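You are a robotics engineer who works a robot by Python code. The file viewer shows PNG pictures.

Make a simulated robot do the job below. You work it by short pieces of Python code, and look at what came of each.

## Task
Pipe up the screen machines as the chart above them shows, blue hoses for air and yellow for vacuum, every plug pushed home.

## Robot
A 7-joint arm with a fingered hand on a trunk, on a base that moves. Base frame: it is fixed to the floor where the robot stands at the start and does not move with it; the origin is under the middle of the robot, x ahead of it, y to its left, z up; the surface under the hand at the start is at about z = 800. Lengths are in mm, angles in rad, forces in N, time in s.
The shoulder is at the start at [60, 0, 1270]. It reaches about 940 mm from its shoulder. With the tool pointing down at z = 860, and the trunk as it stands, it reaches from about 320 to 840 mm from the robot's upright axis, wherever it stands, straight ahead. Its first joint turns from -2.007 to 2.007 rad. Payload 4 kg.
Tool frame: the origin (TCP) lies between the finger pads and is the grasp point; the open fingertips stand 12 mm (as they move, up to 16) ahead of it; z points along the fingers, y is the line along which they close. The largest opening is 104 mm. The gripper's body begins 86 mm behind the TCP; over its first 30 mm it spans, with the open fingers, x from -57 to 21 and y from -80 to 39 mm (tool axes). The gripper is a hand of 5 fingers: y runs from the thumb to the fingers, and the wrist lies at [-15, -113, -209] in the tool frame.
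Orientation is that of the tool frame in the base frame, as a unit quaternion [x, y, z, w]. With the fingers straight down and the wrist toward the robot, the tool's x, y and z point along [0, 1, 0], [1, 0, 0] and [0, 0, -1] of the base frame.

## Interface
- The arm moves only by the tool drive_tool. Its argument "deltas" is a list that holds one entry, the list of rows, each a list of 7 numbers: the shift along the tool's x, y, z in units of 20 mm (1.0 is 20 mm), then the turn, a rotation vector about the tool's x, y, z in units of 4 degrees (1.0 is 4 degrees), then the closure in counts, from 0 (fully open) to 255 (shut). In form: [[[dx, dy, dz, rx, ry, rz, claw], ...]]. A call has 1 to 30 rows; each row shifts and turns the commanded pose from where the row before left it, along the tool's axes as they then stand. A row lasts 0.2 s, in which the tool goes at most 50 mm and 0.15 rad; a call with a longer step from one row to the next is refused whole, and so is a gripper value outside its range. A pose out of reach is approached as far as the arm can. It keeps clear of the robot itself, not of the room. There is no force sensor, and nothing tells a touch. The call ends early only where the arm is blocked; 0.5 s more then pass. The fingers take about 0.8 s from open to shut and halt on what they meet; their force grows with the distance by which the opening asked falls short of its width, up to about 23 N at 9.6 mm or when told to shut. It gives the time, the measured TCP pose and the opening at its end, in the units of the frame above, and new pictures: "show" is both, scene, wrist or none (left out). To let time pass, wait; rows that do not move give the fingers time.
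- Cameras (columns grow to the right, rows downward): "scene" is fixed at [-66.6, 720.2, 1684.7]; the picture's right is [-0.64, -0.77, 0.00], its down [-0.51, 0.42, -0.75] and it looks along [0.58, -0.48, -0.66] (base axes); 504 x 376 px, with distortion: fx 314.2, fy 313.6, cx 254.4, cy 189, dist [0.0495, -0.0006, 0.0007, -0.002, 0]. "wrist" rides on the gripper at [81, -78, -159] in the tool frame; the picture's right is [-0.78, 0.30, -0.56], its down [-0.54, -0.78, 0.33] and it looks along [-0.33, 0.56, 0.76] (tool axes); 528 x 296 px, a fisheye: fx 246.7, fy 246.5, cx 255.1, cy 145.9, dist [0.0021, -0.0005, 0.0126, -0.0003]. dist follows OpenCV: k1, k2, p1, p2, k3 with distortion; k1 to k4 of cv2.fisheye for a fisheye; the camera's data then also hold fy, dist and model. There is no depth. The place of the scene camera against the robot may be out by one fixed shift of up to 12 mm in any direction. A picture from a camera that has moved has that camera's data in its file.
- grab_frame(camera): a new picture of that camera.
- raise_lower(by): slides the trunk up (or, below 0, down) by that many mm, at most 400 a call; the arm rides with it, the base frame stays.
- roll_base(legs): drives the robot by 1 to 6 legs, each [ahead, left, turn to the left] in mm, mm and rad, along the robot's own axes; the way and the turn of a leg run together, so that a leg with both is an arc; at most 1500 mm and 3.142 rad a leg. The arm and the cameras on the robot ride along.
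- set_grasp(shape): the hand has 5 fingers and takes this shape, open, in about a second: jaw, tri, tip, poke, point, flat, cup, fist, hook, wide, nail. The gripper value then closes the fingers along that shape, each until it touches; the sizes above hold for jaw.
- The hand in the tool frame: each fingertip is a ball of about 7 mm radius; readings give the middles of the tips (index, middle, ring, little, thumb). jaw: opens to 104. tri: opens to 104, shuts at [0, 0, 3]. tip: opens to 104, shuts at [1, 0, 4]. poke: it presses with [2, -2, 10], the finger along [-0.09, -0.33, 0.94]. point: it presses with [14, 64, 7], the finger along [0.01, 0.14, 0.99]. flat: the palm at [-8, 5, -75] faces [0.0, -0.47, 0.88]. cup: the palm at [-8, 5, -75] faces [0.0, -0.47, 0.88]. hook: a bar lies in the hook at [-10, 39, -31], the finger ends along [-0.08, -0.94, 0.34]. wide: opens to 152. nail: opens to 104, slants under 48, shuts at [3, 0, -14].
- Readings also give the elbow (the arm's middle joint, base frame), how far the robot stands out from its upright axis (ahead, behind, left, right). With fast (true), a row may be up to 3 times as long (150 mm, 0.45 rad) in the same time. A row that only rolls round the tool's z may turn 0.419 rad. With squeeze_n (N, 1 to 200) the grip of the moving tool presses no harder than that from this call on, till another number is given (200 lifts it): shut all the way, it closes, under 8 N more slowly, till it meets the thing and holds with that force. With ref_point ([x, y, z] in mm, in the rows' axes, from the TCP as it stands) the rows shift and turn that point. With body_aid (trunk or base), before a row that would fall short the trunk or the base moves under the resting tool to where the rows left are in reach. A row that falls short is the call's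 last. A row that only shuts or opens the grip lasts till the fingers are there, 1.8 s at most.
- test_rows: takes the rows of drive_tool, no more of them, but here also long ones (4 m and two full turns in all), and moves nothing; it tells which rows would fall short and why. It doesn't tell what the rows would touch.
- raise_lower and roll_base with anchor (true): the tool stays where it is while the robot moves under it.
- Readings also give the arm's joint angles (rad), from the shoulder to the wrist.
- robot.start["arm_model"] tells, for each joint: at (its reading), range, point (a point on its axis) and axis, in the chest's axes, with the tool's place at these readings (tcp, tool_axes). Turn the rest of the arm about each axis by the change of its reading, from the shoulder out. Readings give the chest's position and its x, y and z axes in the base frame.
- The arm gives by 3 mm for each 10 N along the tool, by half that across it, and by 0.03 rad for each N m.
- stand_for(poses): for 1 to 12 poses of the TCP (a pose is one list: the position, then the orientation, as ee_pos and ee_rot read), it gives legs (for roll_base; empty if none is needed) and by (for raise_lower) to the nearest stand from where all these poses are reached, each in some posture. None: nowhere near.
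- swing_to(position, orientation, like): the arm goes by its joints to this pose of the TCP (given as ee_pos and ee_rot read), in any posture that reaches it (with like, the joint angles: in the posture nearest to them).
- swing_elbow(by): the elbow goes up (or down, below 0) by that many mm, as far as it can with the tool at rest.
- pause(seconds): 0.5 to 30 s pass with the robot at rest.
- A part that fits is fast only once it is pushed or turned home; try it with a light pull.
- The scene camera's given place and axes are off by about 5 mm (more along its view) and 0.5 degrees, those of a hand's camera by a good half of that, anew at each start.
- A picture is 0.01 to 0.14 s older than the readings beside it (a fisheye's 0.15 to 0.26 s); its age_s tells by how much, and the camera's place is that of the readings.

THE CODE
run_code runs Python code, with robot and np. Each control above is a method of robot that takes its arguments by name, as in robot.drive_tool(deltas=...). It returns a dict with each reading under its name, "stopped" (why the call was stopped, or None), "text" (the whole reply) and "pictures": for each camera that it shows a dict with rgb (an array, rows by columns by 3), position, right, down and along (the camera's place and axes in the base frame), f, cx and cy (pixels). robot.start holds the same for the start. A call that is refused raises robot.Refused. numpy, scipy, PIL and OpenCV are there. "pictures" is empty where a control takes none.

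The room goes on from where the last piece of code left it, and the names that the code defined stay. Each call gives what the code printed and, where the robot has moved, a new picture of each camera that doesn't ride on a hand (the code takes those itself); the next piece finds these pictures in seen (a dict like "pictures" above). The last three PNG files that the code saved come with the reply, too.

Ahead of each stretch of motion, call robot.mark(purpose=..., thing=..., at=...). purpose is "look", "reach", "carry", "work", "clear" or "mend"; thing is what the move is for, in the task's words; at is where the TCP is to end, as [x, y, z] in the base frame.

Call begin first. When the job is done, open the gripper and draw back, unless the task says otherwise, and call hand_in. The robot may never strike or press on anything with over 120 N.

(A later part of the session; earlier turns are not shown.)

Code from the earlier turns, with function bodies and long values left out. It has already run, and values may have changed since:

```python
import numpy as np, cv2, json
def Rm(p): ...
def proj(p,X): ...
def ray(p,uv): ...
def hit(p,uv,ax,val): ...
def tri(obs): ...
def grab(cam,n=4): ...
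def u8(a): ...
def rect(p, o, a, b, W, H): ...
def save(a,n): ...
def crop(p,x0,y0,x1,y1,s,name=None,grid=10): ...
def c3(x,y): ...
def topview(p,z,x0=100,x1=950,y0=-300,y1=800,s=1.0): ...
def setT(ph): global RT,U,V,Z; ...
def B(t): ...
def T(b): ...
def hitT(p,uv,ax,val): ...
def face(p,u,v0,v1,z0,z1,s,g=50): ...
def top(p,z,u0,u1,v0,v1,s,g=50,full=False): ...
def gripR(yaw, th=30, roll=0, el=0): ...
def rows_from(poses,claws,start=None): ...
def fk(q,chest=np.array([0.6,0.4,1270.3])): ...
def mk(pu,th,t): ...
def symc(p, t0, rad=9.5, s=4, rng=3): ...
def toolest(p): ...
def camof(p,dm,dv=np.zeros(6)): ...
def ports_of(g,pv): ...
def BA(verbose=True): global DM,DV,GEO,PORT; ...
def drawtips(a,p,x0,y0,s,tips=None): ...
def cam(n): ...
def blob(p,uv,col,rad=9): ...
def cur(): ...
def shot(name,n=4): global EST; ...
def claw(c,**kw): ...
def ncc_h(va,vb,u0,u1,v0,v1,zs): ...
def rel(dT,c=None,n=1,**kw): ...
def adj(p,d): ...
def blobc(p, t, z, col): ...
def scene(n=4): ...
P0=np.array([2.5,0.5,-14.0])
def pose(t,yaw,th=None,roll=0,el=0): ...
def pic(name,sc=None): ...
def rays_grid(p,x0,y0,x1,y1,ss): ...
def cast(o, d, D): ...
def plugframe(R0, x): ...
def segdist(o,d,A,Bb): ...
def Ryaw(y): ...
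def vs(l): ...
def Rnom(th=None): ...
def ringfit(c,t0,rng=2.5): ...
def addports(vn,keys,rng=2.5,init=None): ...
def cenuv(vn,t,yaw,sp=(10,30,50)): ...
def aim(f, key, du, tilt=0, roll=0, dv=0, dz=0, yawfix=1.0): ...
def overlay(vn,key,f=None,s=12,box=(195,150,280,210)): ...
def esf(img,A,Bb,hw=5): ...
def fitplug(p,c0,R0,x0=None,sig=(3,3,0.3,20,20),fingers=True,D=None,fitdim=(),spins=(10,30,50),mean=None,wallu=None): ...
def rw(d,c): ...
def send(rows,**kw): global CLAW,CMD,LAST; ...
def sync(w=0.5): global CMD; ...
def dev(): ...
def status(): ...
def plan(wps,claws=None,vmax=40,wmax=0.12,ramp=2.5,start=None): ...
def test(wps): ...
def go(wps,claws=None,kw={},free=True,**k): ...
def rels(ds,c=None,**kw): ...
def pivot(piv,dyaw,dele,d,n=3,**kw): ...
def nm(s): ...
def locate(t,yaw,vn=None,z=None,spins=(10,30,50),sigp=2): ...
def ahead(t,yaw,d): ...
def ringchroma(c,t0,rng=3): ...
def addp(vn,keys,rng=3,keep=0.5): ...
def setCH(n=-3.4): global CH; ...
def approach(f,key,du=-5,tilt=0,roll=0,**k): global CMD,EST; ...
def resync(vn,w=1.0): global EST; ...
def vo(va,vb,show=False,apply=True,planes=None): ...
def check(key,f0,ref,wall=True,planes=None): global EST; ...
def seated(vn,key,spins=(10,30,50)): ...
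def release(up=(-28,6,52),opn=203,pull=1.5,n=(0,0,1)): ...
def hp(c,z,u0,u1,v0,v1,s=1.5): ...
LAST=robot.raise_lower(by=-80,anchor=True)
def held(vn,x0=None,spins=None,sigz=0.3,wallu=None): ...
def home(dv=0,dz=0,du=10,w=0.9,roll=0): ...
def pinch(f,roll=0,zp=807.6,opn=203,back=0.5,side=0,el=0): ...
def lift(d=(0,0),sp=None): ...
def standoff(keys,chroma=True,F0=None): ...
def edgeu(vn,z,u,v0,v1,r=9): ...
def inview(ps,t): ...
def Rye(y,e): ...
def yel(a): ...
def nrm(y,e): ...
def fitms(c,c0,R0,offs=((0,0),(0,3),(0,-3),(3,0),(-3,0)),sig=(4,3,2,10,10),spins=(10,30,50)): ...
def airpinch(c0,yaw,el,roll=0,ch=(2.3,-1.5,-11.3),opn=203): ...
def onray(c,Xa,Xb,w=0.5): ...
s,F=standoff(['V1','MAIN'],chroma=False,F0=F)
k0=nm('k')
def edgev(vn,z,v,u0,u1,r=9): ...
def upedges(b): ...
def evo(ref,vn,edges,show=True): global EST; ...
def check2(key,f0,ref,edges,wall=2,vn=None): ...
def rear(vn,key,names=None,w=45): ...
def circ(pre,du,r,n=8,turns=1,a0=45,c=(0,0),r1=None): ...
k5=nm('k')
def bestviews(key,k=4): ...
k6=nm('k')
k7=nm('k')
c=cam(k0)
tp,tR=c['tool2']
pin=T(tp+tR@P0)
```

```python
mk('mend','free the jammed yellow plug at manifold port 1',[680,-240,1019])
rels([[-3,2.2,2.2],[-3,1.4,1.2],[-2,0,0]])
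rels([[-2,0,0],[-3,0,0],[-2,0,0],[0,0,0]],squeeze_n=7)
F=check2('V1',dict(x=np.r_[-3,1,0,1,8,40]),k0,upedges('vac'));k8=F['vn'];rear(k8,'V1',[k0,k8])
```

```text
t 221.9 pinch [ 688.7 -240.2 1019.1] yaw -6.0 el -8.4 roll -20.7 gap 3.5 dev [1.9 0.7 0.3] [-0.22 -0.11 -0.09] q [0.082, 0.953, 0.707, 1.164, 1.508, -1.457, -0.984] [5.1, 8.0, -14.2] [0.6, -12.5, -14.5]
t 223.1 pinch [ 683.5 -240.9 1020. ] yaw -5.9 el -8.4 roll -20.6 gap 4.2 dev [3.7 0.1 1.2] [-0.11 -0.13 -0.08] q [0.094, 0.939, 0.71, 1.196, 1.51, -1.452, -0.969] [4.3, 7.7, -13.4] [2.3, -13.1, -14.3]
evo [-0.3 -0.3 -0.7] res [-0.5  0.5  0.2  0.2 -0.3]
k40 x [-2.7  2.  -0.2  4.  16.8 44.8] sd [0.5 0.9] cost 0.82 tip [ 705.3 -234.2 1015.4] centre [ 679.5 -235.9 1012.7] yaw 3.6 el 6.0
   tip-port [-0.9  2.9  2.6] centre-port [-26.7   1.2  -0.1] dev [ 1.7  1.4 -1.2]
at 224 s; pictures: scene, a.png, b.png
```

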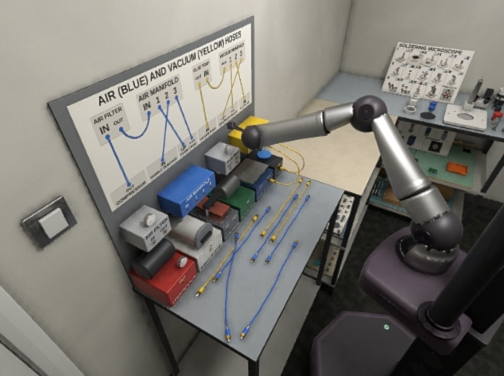

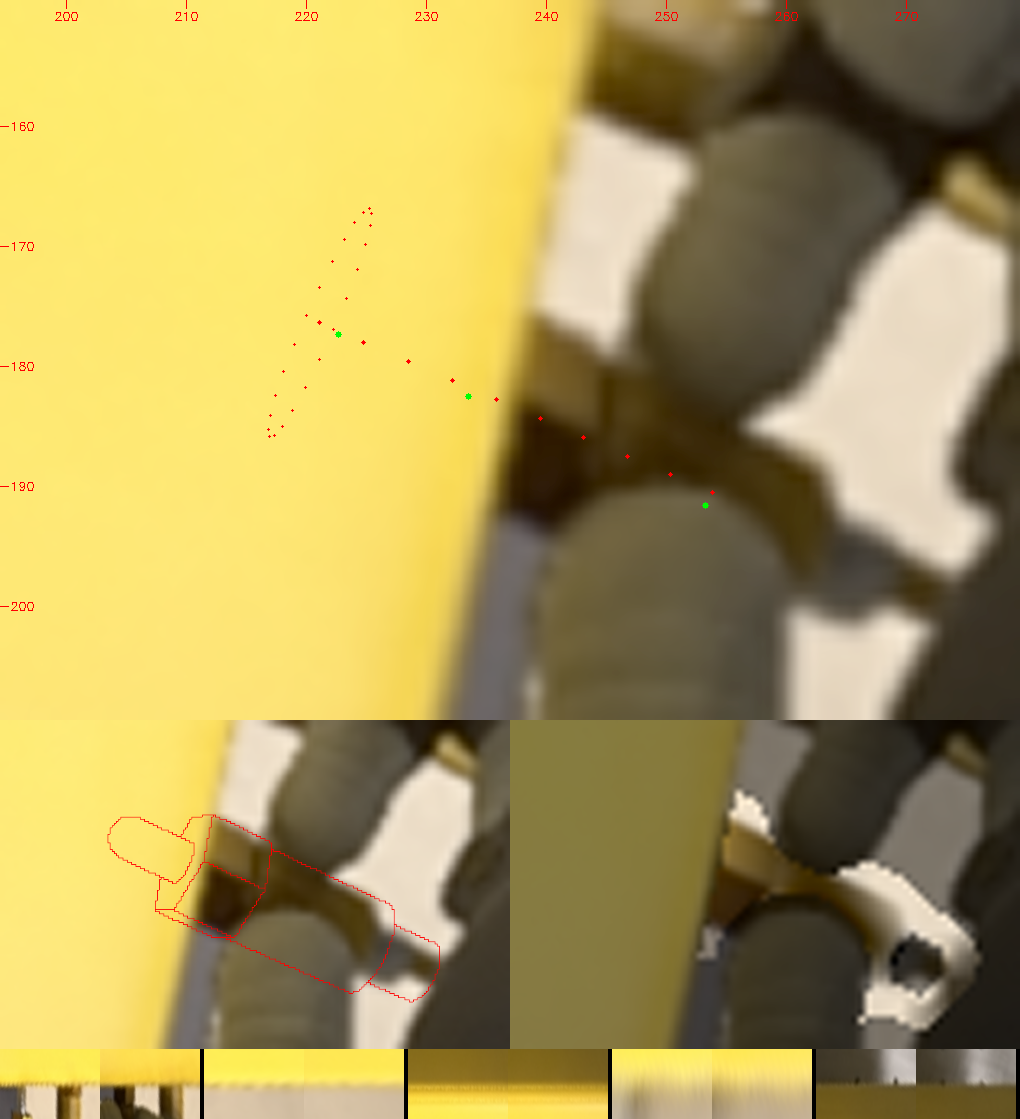

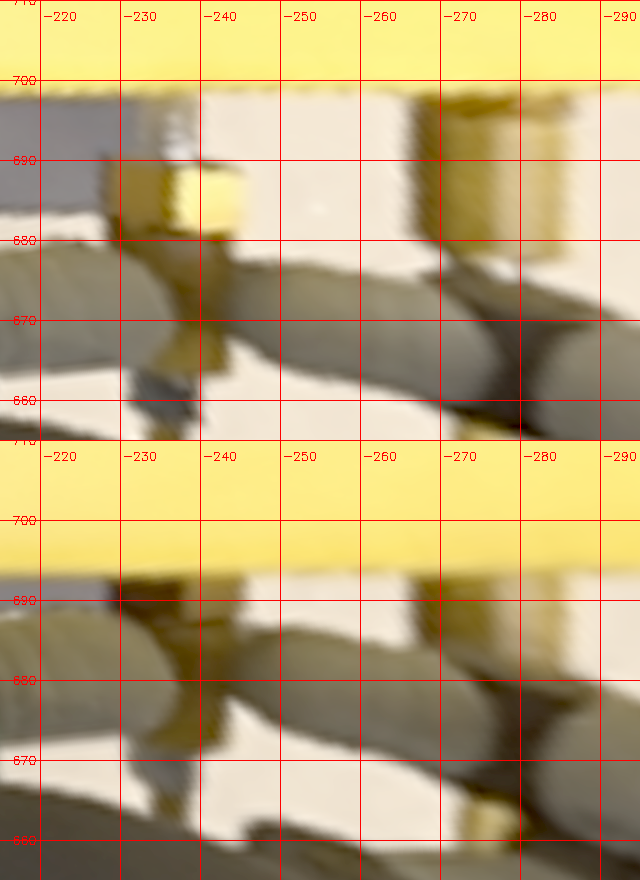

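```python
mk('work','push the yellow plug into vacuum manifold port 1',[690,-239,1020])
rels([[2,0.5,1.5],[1,0.5,1.1],[1,0,0],[0,0,0]],squeeze_n=20)
k9=nm('k');shot(k9);evo(k0,k9,upedges('vac'));print(dev(),T(cur()[0]+cur()[1]@P0).round(1));rear(k9,'V1',[k8,k9])
```

```text
t 225.0 pinch [ 685.1 -241.6 1020.1] yaw -5.9 el -8.4 roll -20.7 gap 4.3 dev [ 1.2 -1.7 -1.3] [-0.23 -0.09  0.02] q [0.087, 0.942, 0.709, 1.18, 1.511, -1.456, -0.979] [4.3, 7.7, -13.4] [-1.0, -13.2, -14.1]
evo [-0.8 -0.2  0.6] res [-0.4  0.4  0.2 -0.2 -0.1]
(array([-0. ,  0.6, -1.2]), array([-0.14, -0.12, -0.01])) [ 683.8 -239.3 1020.2]
at 225 s; pictures: scene, b.png
```

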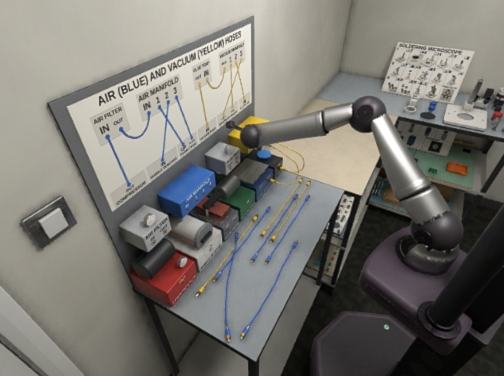

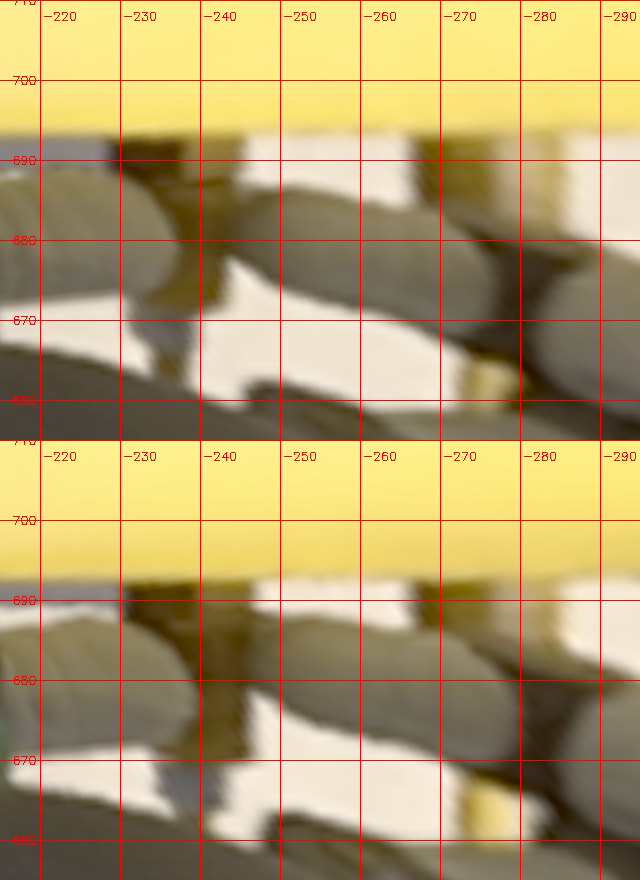

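```python
rels([[2,0.3,0],[2,0.3,0],[2,0,0],[1.5,0,0],[0,0,0]])
k10=nm('k');shot(k10);evo(k0,k10,upedges('vac'));print(dev(),T(cur()[0]+cur()[1]@P0).round(1));rear(k10,'V1',[k9,k10])
```

```text
t 226.5 pinch [ 690.8 -241.4 1021.8] yaw -5.9 el -8.4 roll -20.6 gap 2.3 dev [-0.5 -2.1  0.4] [-0.11 -0.13 -0.08] q [0.075, 0.96, 0.705, 1.143, 1.508, -1.457, -0.997] [4.2, 6.3, -13.6] [-4.1, -12.5, -13.2]
evo [-1.2 -0.5  0.6] res [-0.1  0.   0.3 -0.2 -0.3]
(array([-1.3, -0.5, -0.3]), array([-0.13, -0.18, -0.09])) [ 690.  -239.8 1021.1]
at 227 s; pictures: scene, b.png
```

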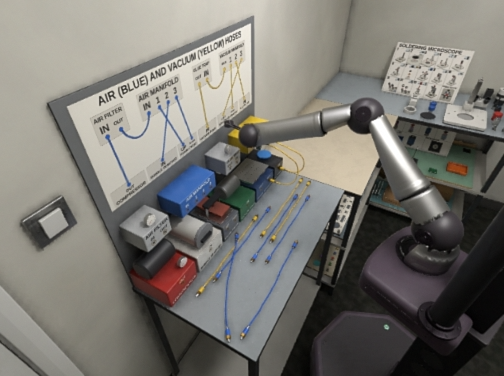

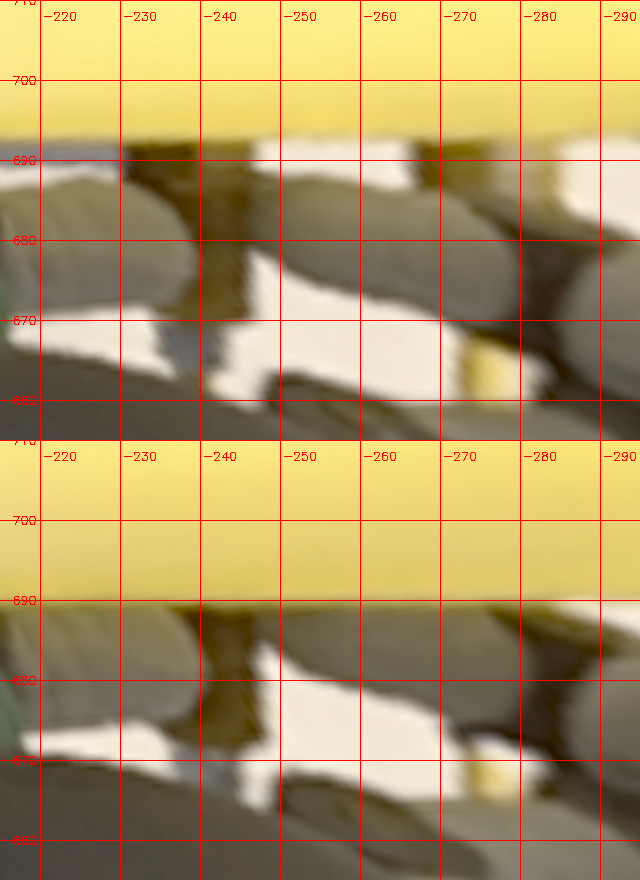

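```python
rels([[0,0.9,-1.0],[0.5,0.9,-0.9],[1.5,0,0],[1.5,0,0],[0,0,0]])
k11=nm('k');shot(k11);evo(k0,k11,upedges('vac'));print(dev(),T(cur()[0]+cur()[1]@P0).round(1));rear(k11,'V1',[k10,k11])
```

```text
t 228.1 pinch [ 692.1 -241.  1021.2] yaw -6.3 el -8.4 roll -20.8 gap 2.8 dev [-2.7 -3.4  1.7] [-0.31 -0.16 -0.44] q [0.068, 0.969, 0.702, 1.129, 1.508, -1.463, -0.997] [4.2, 6.3, -13.6] [-4.8, -12.0, -15.3]
evo [-0.6 -0.3 -0. ] res [-0.1  0.1  0.3 -0.  -0.3]
(array([-3.9, -1.9,  1. ]), array([-0.23, -0.22, -0.38])) [ 691.  -239.5 1020.5]
at 228 s; pictures: scene, b.png
```

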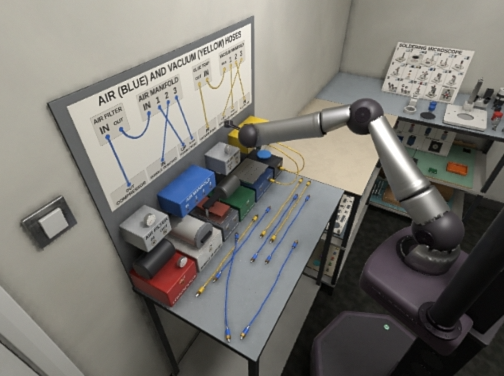

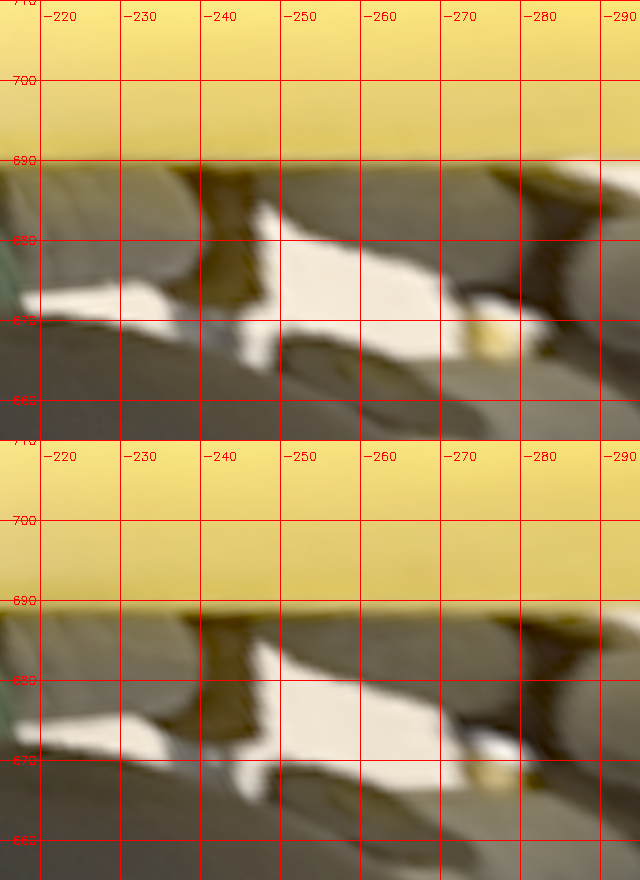

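```python
mk('mend','fresh grip on the yellow plug at manifold port 1',[680,-240,1018])
rels([[0,-1.0,0]],c=212)
rels([[0,0,0]],c=212)
k12=nm('k');shot(k12);evo(k0,k12,upedges('vac'));print(dev(),T(cur()[0]+cur()[1]@P0).round(1));rear(k12,'V1',[k11,k12])
print(LAST['text'])
```

```text
t 229.6 pinch [ 696.7 -238.5 1018.4] yaw -5.8 el -8.3 roll -20.8 gap 18.8 dev [ 1.9  0.  -1.1] [-0.25 -0.2   0.04] q [0.063, 0.972, 0.703, 1.121, 1.506, -1.461, -1.002] [3.0, 16.4, -13.6] [3.2, -16.3, -15.4]
t 230.0 pinch [ 696.7 -238.5 1018.4] yaw -5.8 el -8.3 roll -20.8 gap 18.2 dev [ 1.9  0.  -1.1] [-0.25 -0.2   0.04] q [0.063, 0.972, 0.703, 1.121, 1.506, -1.461, -1.002] [3.0, 16.4, -13.6] [3.2, -16.3, -15.4]
evo [-0.3 -0.6  0.2] res [-0.3  0.3  0.1 -0.1 -0.1]
(array([ 1. ,  1. , -0.8]), array([-0.19, -0.15,  0.02])) [ 695.8 -237.5 1018.6]
time: 230.0
ee_pos: [738.1, 21.2, 1004.9]
ee_rot: [0.962, 0.175, 0.139, 0.159]
finger_gap: 18.2
shape: nail
fingertips: [[3.0, 16.4, -13.6], [-8.9, -4.3, -47.8], [-25.1, -6.9, -56.0], [-35.7, -7.8, -61.9], [3.2, -16.3, -15.4]]
joint angles: [0.063, 0.972, 0.703, 1.121, 1.506, -1.461, -1.002]
elbow: [348.5, -19.5, 1267.5]
joints allow a turn about the tool's z of: [0.873, -1.571]
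trunk travel left (down, up): [-650.0, 340.0]
robot x, y, heading: [-0.8, 3.2, -0.004]
stands out: [754.0, 276.0, 276.0, 276.0]
chest position: [2.2, 1.1, 1070.1]
chest axes: [[1.0, 0.0, -0.0021], [0.0, 1.0, -0.0009], [0.0021, 0.0009, 1.0]]
at 230 s; pictures: scene, b.png
```

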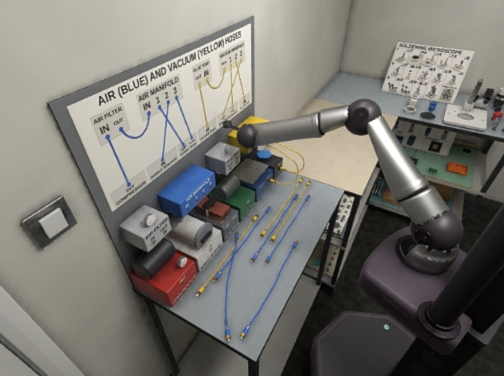

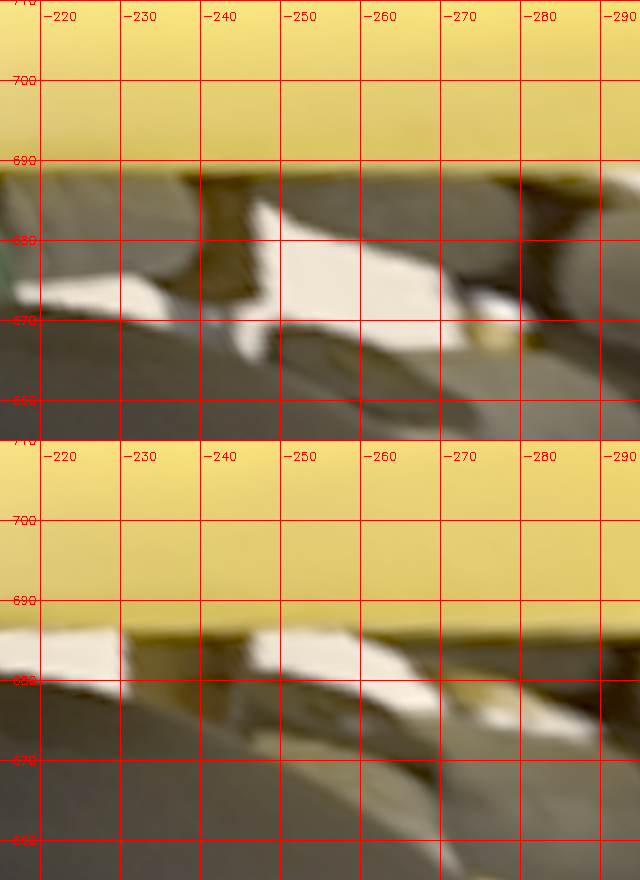

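```python
rels([[-5,-0.6,-0.3],[-6,-0.6,-0.3],[-5,0,0],[0,0,0]],c=210)
k13=nm('k');shot(k13);evo(k0,k13,upedges('vac'));print(dev(),T(cur()[0]+cur()[1]@P0).round(1));rear(k13,'V1',[k0,k13])
c=cam(k13);g=fitplug(c,PORT['V1']-23*U,Ryaw(0),sig=(3,1,1,5,5),spins=(10,30,50),wallu=692);print(T(g['c']-PORT['V1']).round(1),T(g['tip']-PORT['V1']).round(1),g['x'].round(1),g['cost']);save(g['img'],'a.png')
```

```text
t 231.2 pinch [ 680.  -238.6 1018.6] yaw -5.8 el -8.3 roll -20.8 gap 18.2 dev [ 1.2  1.1 -0.3] [-0.25 -0.2   0.04] q [0.094, 0.932, 0.709, 1.206, 1.513, -1.454, -0.963] [3.0, 16.4, -13.6] [3.2, -16.3, -15.4]
evo [ 0.7 -1.8  0.7] res [-0.2  0.3  0.1 -0.2 -0.2]
(array([ 1.6,  1.2, -0.3]), array([-0.14, -0.16,  0.04])) [ 680.4 -238.6 1018.5]
[-23.9  -0.5   0.8] [ 2.   0.2 -0.3] [-0.9 -0.5  0.8  1.5 -2.5 24.8] 0.584466306303744
at 231 s; pictures: scene, b.png, a.png
```

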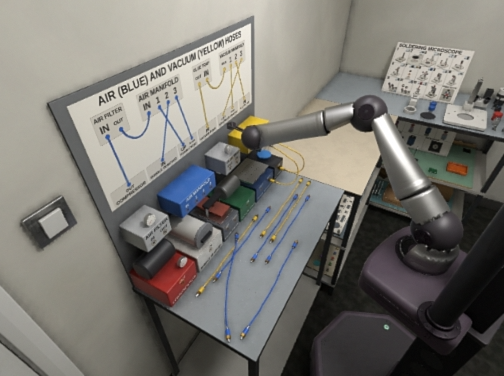

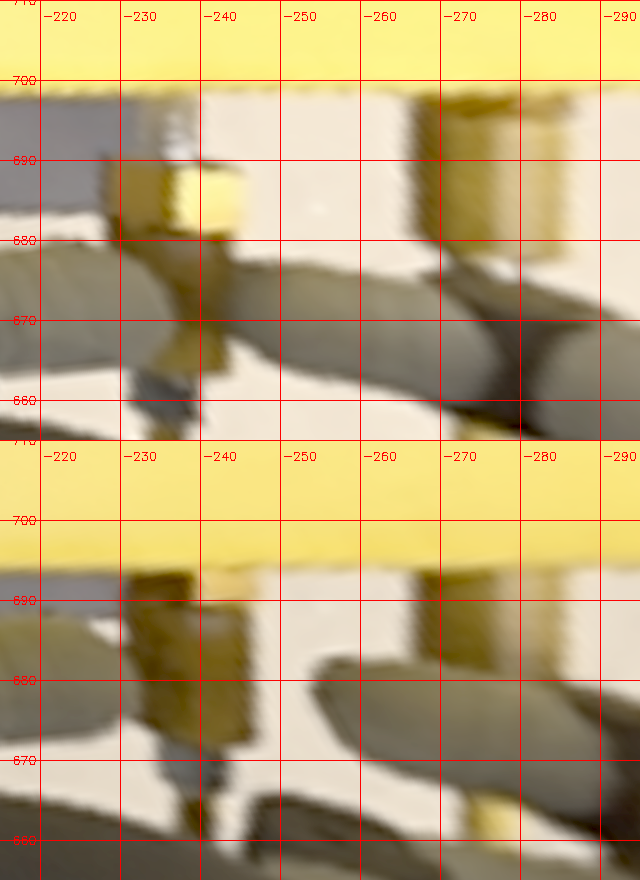

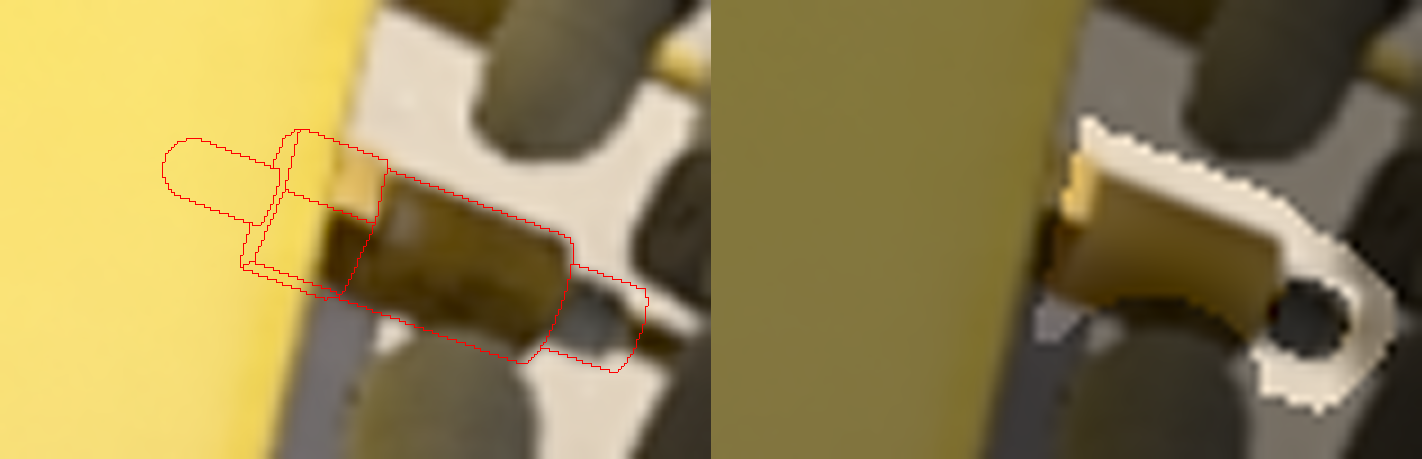

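```python
rels([[0,-0.7,-1.8],[0,-0.7,-1.7],[0,0,0]],c=214)
claw(255,squeeze_n=23);claw(255)
k14=nm('k');shot(k14);evo(k0,k14,upedges('vac'));print(dev(),T(cur()[0]+cur()[1]@P0).round(1));rear(k14,'V1',[k13,k14])
c=cam(k14);g=fitplug(c,PORT['V1']-23.9*U,Ryaw(0),sig=(3,1,1,5,5),spins=(25,),wallu=692);print(T(g['c']-PORT['V1']).round(1),T(g['tip']-PORT['V1']).round(1),g['x'].round(1),g['cost']);save(g['img'],'a.png')
```

```text
t 232.0 pinch [ 679.8 -242.3 1015.8] yaw -5.8 el -8.3 roll -20.8 gap 18.2 dev [ 1.  -1.2  0.4] [-0.25 -0.2   0.04] q [0.096, 0.937, 0.707, 1.208, 1.51, -1.45, -0.96] [3.0, 16.4, -13.6] [3.2, -16.3, -15.4]
t 233.5 pinch [ 679.6 -242.7 1015.6] yaw -5.8 el -8.3 roll -20.8 gap 5.9 dev [ 0.8 -1.5  0.2] [-0.25 -0.2   0.04] q [0.096, 0.937, 0.705, 1.208, 1.51, -1.449, -0.958] [3.5, 7.6, -13.7] [1.9, -11.9, -15.8]
t 233.9 pinch [ 679.7 -242.6 1015.5] yaw -5.8 el -8.3 roll -20.8 gap 5.9 dev [ 0.9 -1.5  0.1] [-0.25 -0.2   0.04] q [0.096, 0.937, 0.705, 1.208, 1.51, -1.449, -0.958] [3.5, 7.6, -13.7] [1.9, -11.9, -15.8]
evo [-0.8 -1.   0.1] res [-0.4  0.3  0.1 -0.  -0.2]
(array([ 0.4,  1.1, -0.4]), array([-0.16, -0.17, -0.05])) [ 679.2 -240.  1015. ]
[-24.3  -1.2   0.6] [ 1.6 -0.9 -1.1] [-0.4 -1.2  0.6  0.6 -3.7 22.6] 0.5953657794365191
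at 234 s; pictures: scene, b.png, a.png
```

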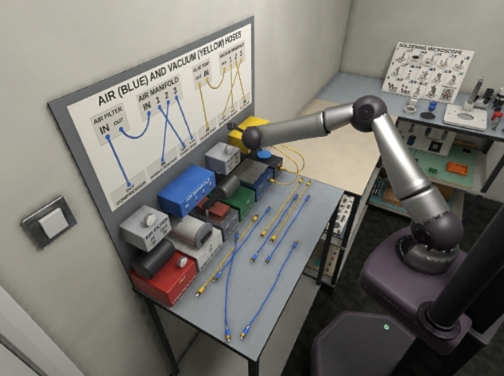

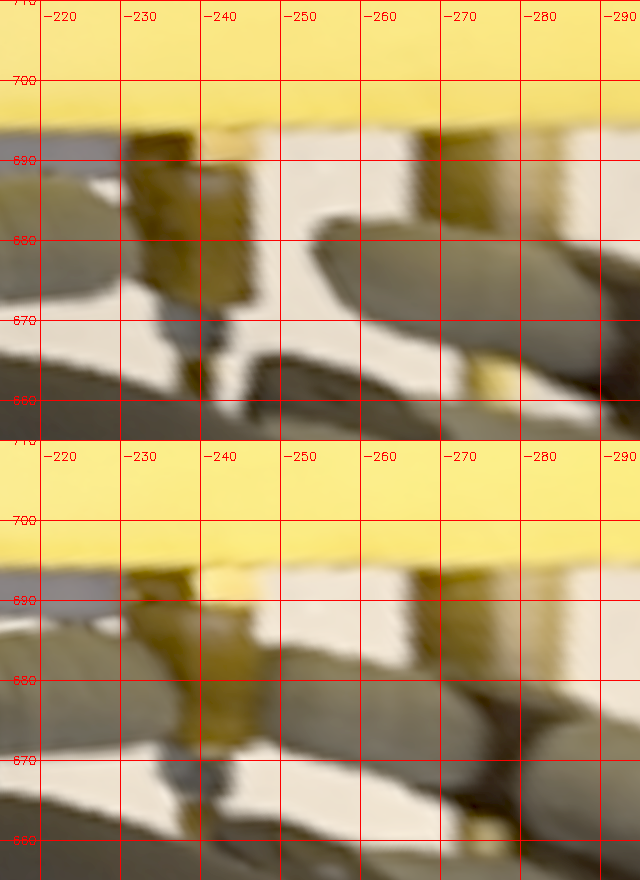

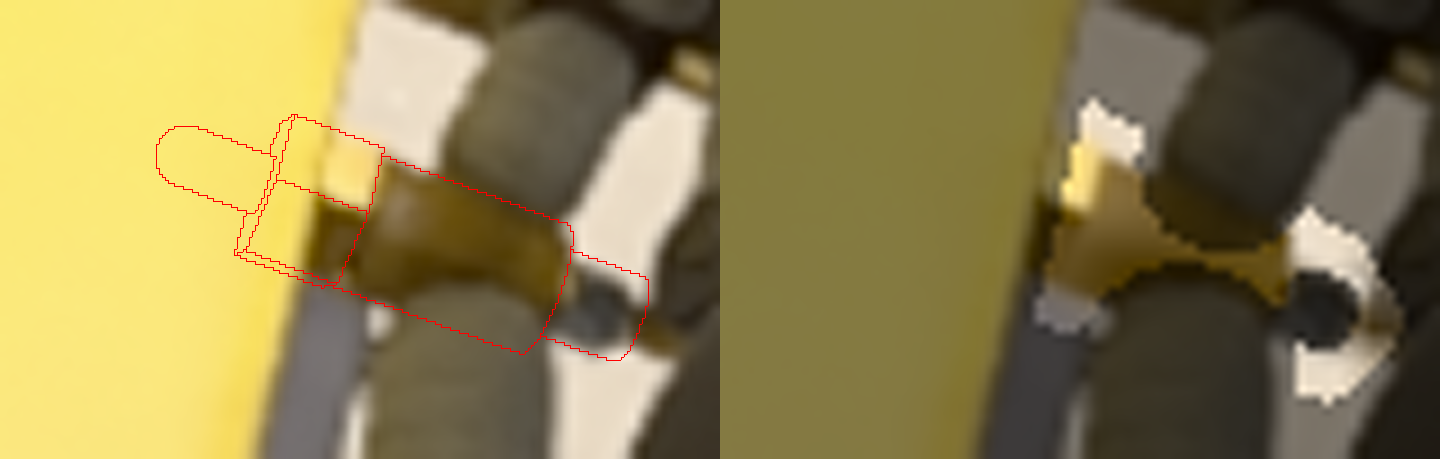

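```python
mk('work','push the yellow plug home in vacuum manifold port 1',[688,-240,1015])
rels([[1,0.8,-0.8],[2,0.4,0],[2,0,0],[2,0,0],[2,0,0],[1,0,0],[0,0,0]])
k15=nm('k');shot(k15);evo(k0,k15,upedges('vac'));print(dev(),T(cur()[0]+cur()[1]@P0).round(1));rear(k15,'V1',[k14,k15])
```

```text
t 235.5 pinch [ 685.9 -243.2 1015.5] yaw -6.1 el -8.2 roll -20.7 gap 5.9 dev [-2.9 -3.2  0.9] [-0.25 -0.37 -0.28] q [0.082, 0.958, 0.7, 1.171, 1.506, -1.452, -0.97] [3.5, 7.6, -13.7] [-1.0, -11.2, -17.1]
evo [-2.1 -0.3  0. ] res [-0.5  0.4 -0.   0.1 -0. ]
(array([-6.2, -1.5,  0.3]), array([-0.25, -0.35, -0.35])) [ 682.6 -241.4 1014.8]
at 235 s; pictures: scene, b.png
```

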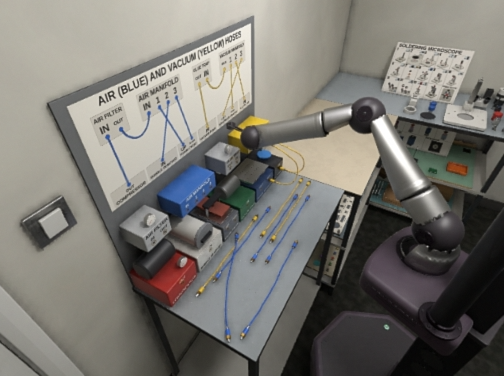

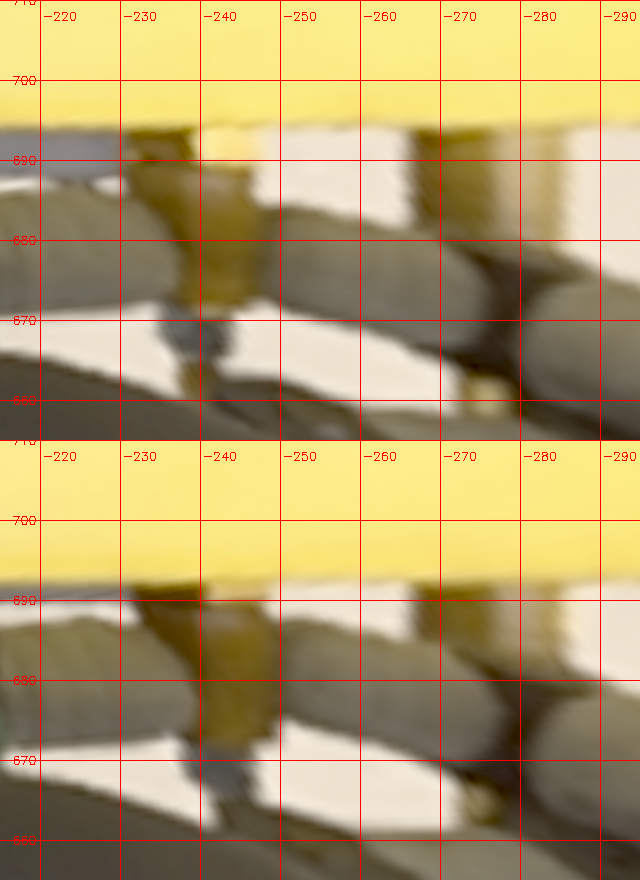

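```python
rels([[0,1.2,0],[0,1.2,-0.2],[0,1.1,-0.2],[0,1.0,0],[0,0,0]])
k16=nm('k');shot(k16);evo(k0,k16,upedges('vac'));print(dev(),T(cur()[0]+cur()[1]@P0).round(1));rear(k16,'V1',[k15,k16])
```

```text
t 236.9 pinch [ 688.1 -238.  1015.1] yaw -6.3 el -8.1 roll -20.7 gap 5.8 dev [-0.7 -2.6  0.9] [-0.24 -0.4  -0.39] q [0.073, 0.962, 0.7, 1.162, 1.508, -1.459, -0.97] [3.9, 8.4, -13.2] [1.3, -11.1, -16.8]
evo [-0.6 -1.1  0.2] res [-0.3  0.3 -0.2  0.   0. ]
(array([-1.8, -2.1,  0.3]), array([-0.17, -0.41, -0.37])) [ 687.  -237.6 1014.4]
at 237 s; pictures: scene, b.png
```

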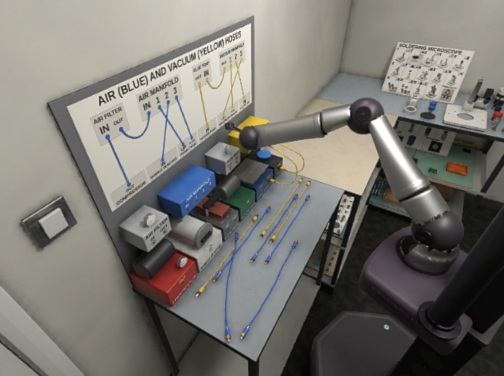

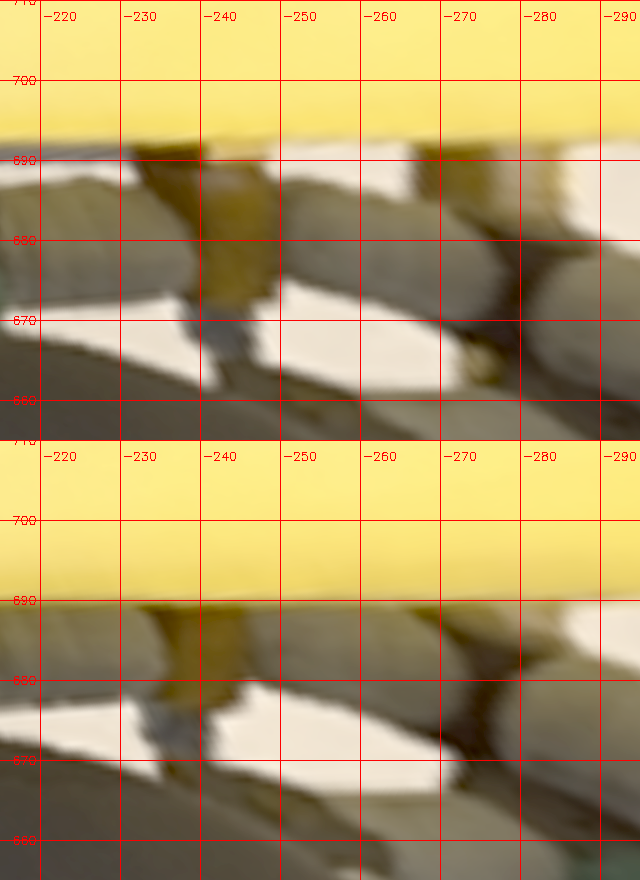

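```python
rels([[1.5,-0.3,0],[1.5,0,0.5],[1,0,0],[0,0,0]])
k17=nm('k');shot(k17);evo(k0,k17,upedges('vac'));print(dev(),T(cur()[0]+cur()[1]@P0).round(1));rear(k17,'V1',[k16,k17])
```

```text
t 237.8 pinch [ 688.5 -239.3 1015.3] yaw -6.3 el -8.1 roll -20.7 gap 5.9 dev [-4.3 -3.6  0.6] [-0.24 -0.4  -0.39] q [0.07, 0.967, 0.7, 1.15, 1.508, -1.461, -0.976] [3.9, 8.4, -13.2] [0.5, -11.5, -17.3]
evo [-0.4  0.   0.3] res [-0.2  0.2 -0.1 -0.1  0.1]
(array([-5.1, -1.9, -0.1]), array([-0.16, -0.37, -0.38])) [ 687.7 -237.6 1014.6]
at 238 s; pictures: scene, b.png
```

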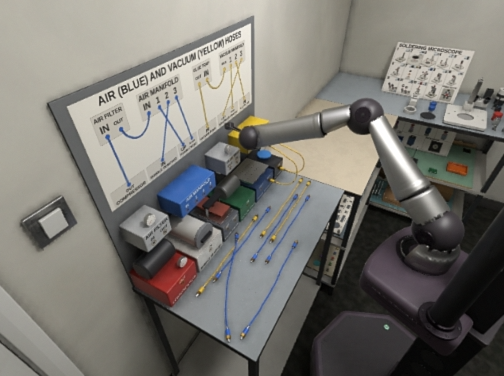

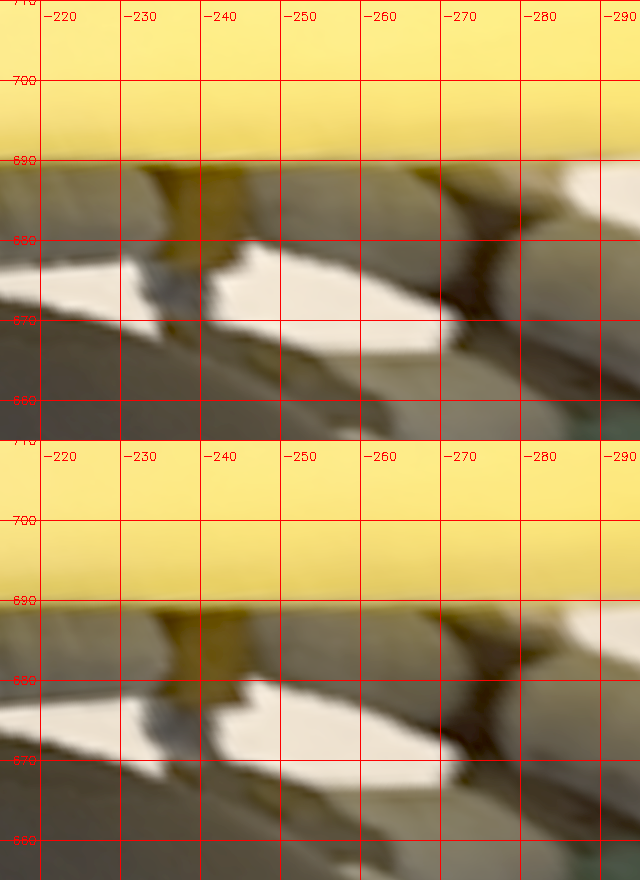

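```python
rels([[0,-1.2,0],[0,-1.1,0.4],[0,-0.3,0.8],[0,0.8,0],[0,0.3,-0.8],[0,0,0]])
k18=nm('k');shot(k18);evo(k0,k18,upedges('vac'));print(dev(),T(cur()[0]+cur()[1]@P0).round(1));rear(k18,'V1',[k17,k18])
```

```text
t 239.1 pinch [ 688.9 -239.7 1015.7] yaw -6.1 el -8.3 roll -20.7 gap 5.9 dev [-3.9 -2.5  0.6] [-0.23 -0.24 -0.18] q [0.072, 0.967, 0.7, 1.15, 1.508, -1.457, -0.977] [3.9, 8.4, -13.2] [0.5, -11.5, -17.3]
evo [-1.  -0.6 -0.1] res [-0.1  0.  -0.1  0.1 -0. ]
(array([-4.4, -0.7,  0. ]), array([-0.17, -0.26, -0.2 ])) [ 688.4 -238.  1015.1]
at 239 s; pictures: scene, b.png
```

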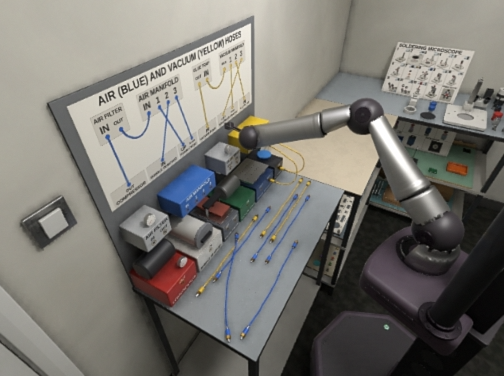

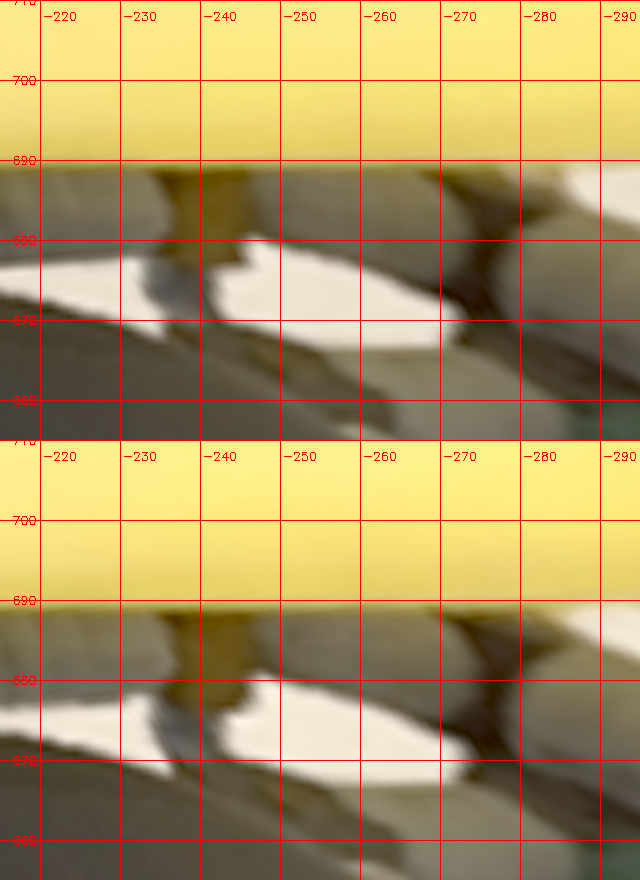

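```python
mk('clear','yellow plug in vacuum manifold port 1',[645,-220,1062])
release(up=(-42,18,46),n=(0,0.34,0.94),opn=207)
vn=nm('r');shot(vn);g=seated(vn,'V1');g2=seated(vn,'V2');g3=seated(vn,'RIGHT');save(vs([g['img'],g2['img']]),'a.png');rear(vn,'V1');crop(cam(vn),0,0,528,296,3,'c.png',grid=20)
```

```text
t 240.1 pinch [ 688.8 -238.2 1014.3] yaw -5.9 el -8.3 roll -20.7 gap 5.8 dev [ 1.9 -0.7 -0.8] [-0.24 -0.22 -0.07] q [0.077, 0.955, 0.702, 1.169, 1.51, -1.456, -0.97] [3.9, 8.4, -13.2] [1.0, -10.3, -16.8]
t 241.8 pinch [ 647.4 -219.3 1061.1] yaw -5.8 el -8.3 roll -20.8 gap 20.7 dev [2.  0.2 0. ] [-0.25 -0.2   0.04] q [0.14, 0.801, 0.777, 1.33, 1.56, -1.508, -0.96] [3.4, 17.9, -15.2] [1.9, -17.4, -15.2]
r51 V1 centre-port [-17.9  -3.2   0.1] [ -0.9  -3.2   0.1  -2.1   0.3 -37.9] cost 0.85
r51 V2 centre-port [-19.7  -0.2  -0. ] [-2.7 -0.2 -0.   1.1  0.1 42. ] cost 1.00
r51 RIGHT centre-port [-20.8  -1.2  -0. ] [-3.8 -1.2 -0.  -1.  -0.  19.8] cost 0.33
at 242 s; pictures: scene, a.png, b.png, c.png
```

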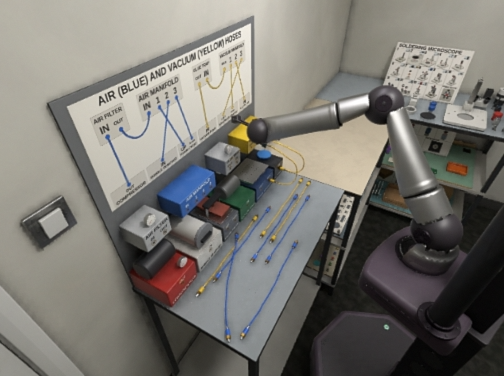

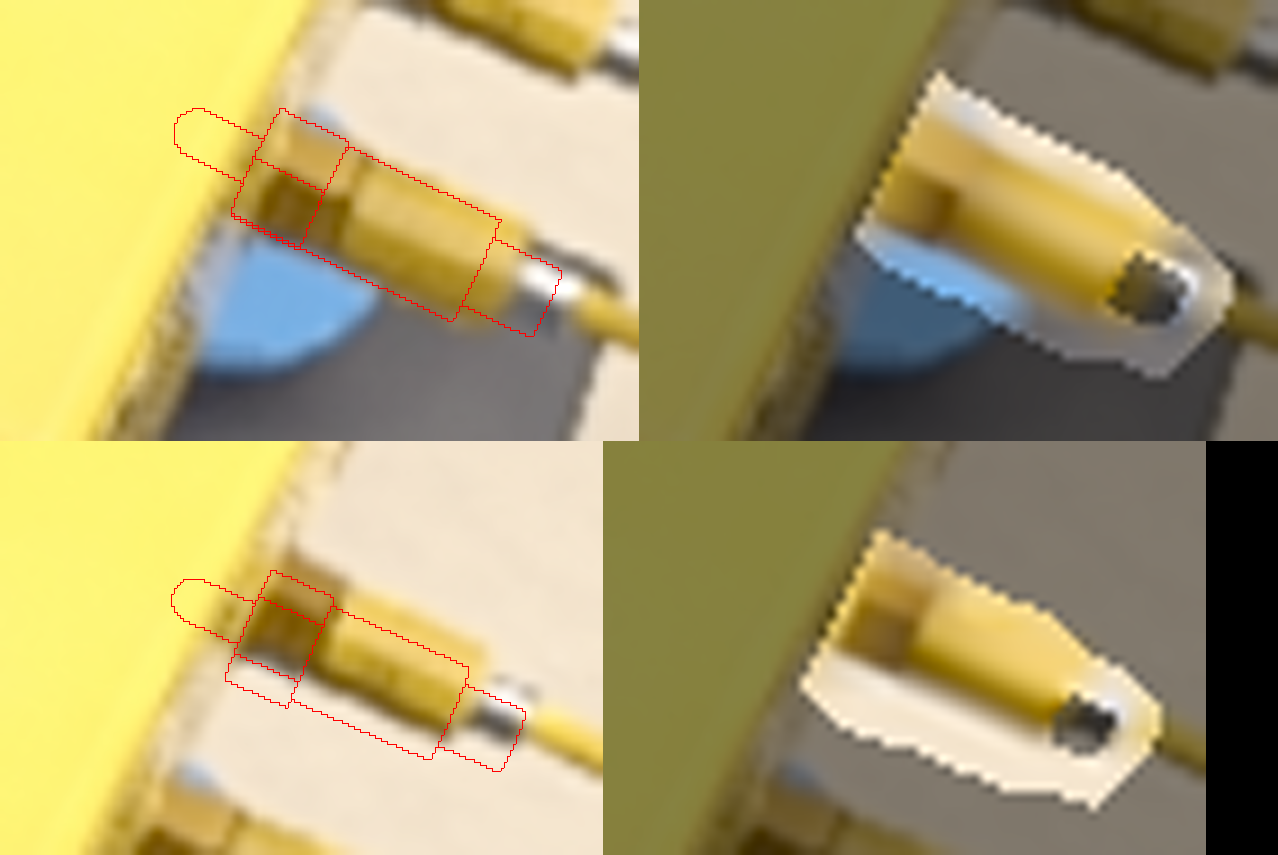

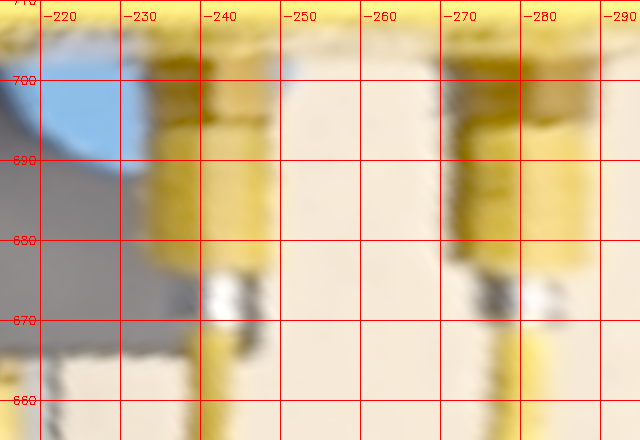

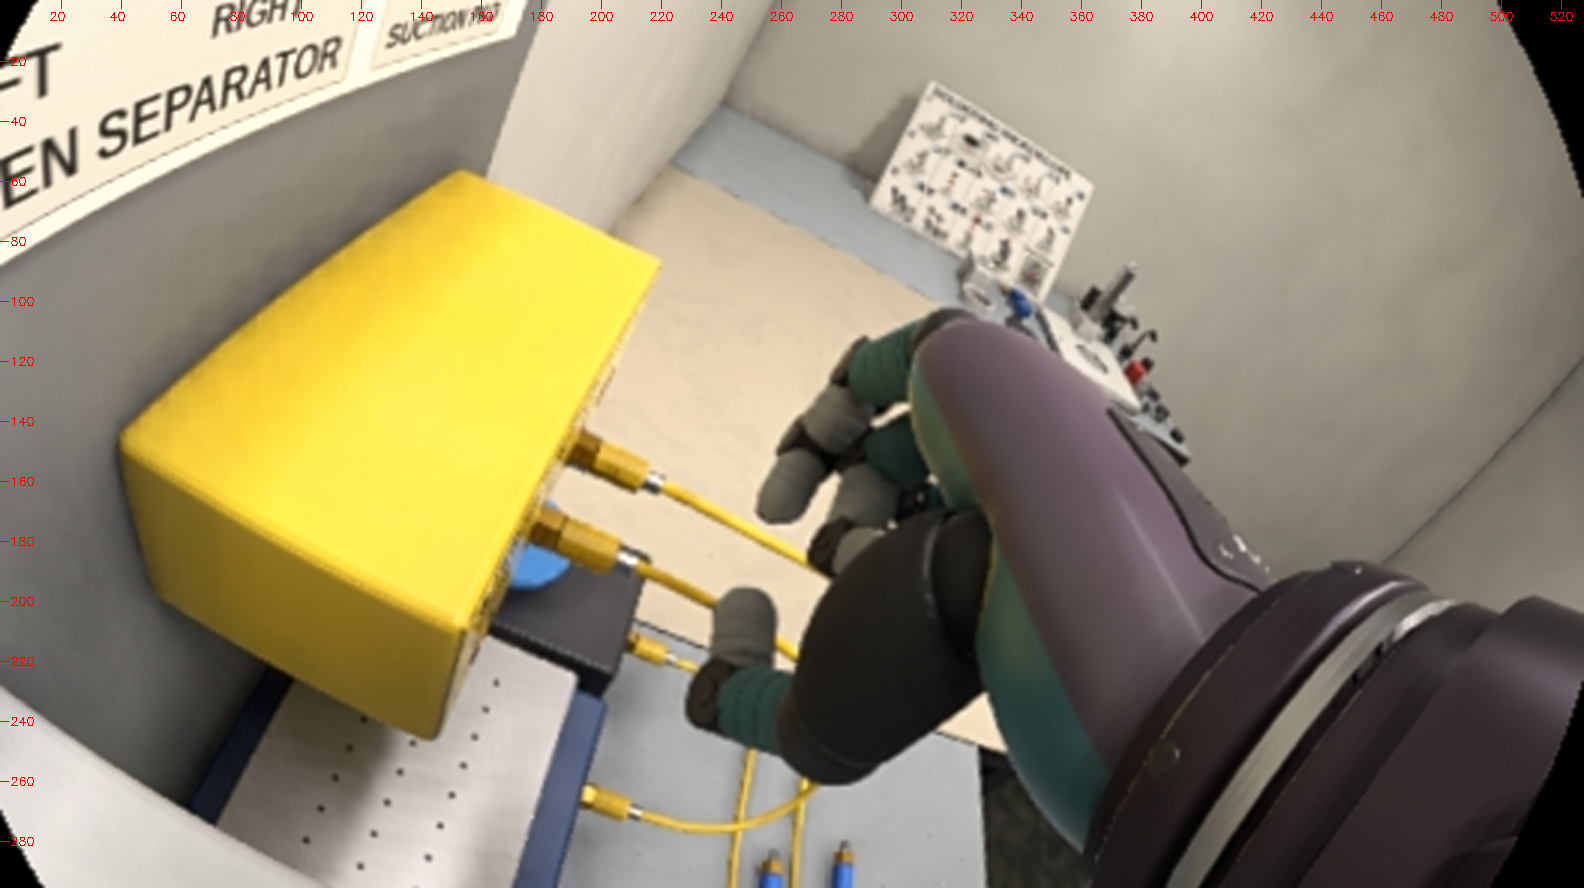

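```python
p=scene(8);save(top(p,805,330,680,-400,420,1.7),'a.png')
W=[pose([590,-190,1080],5,roll=-12),pose([535,-40,1020],45),pose([520,90,900],82),pose([520,116,829],90)]
W2=[pose([520,116,807],90),pose([505,100,900],88),pose([470,20,1050],70),pose([455,-50,1175],45),pose([430,0,1180],10),pose([425,34,1120],0),pose([440,34,980],0),pose([520,34,900],0),pose([576,34,855],0),pose([630,34,852],0,el=-10)]
print(test(W),test(W+W2))
W3=[pose([600,34,905],0),pose([510,36,905],-25),pose([430,37,895],-75,el=-8),pose([370,37,862],-125,el=-15),pose([318,30,822],-160,el=-38),pose([295,30,763],-180,el=-57),pose([315,30,750],-180,el=-57)]
print(test(W+W2+W3))
```

```text
ok ok
ok
at 242 s; pictures: scene, a.png
```

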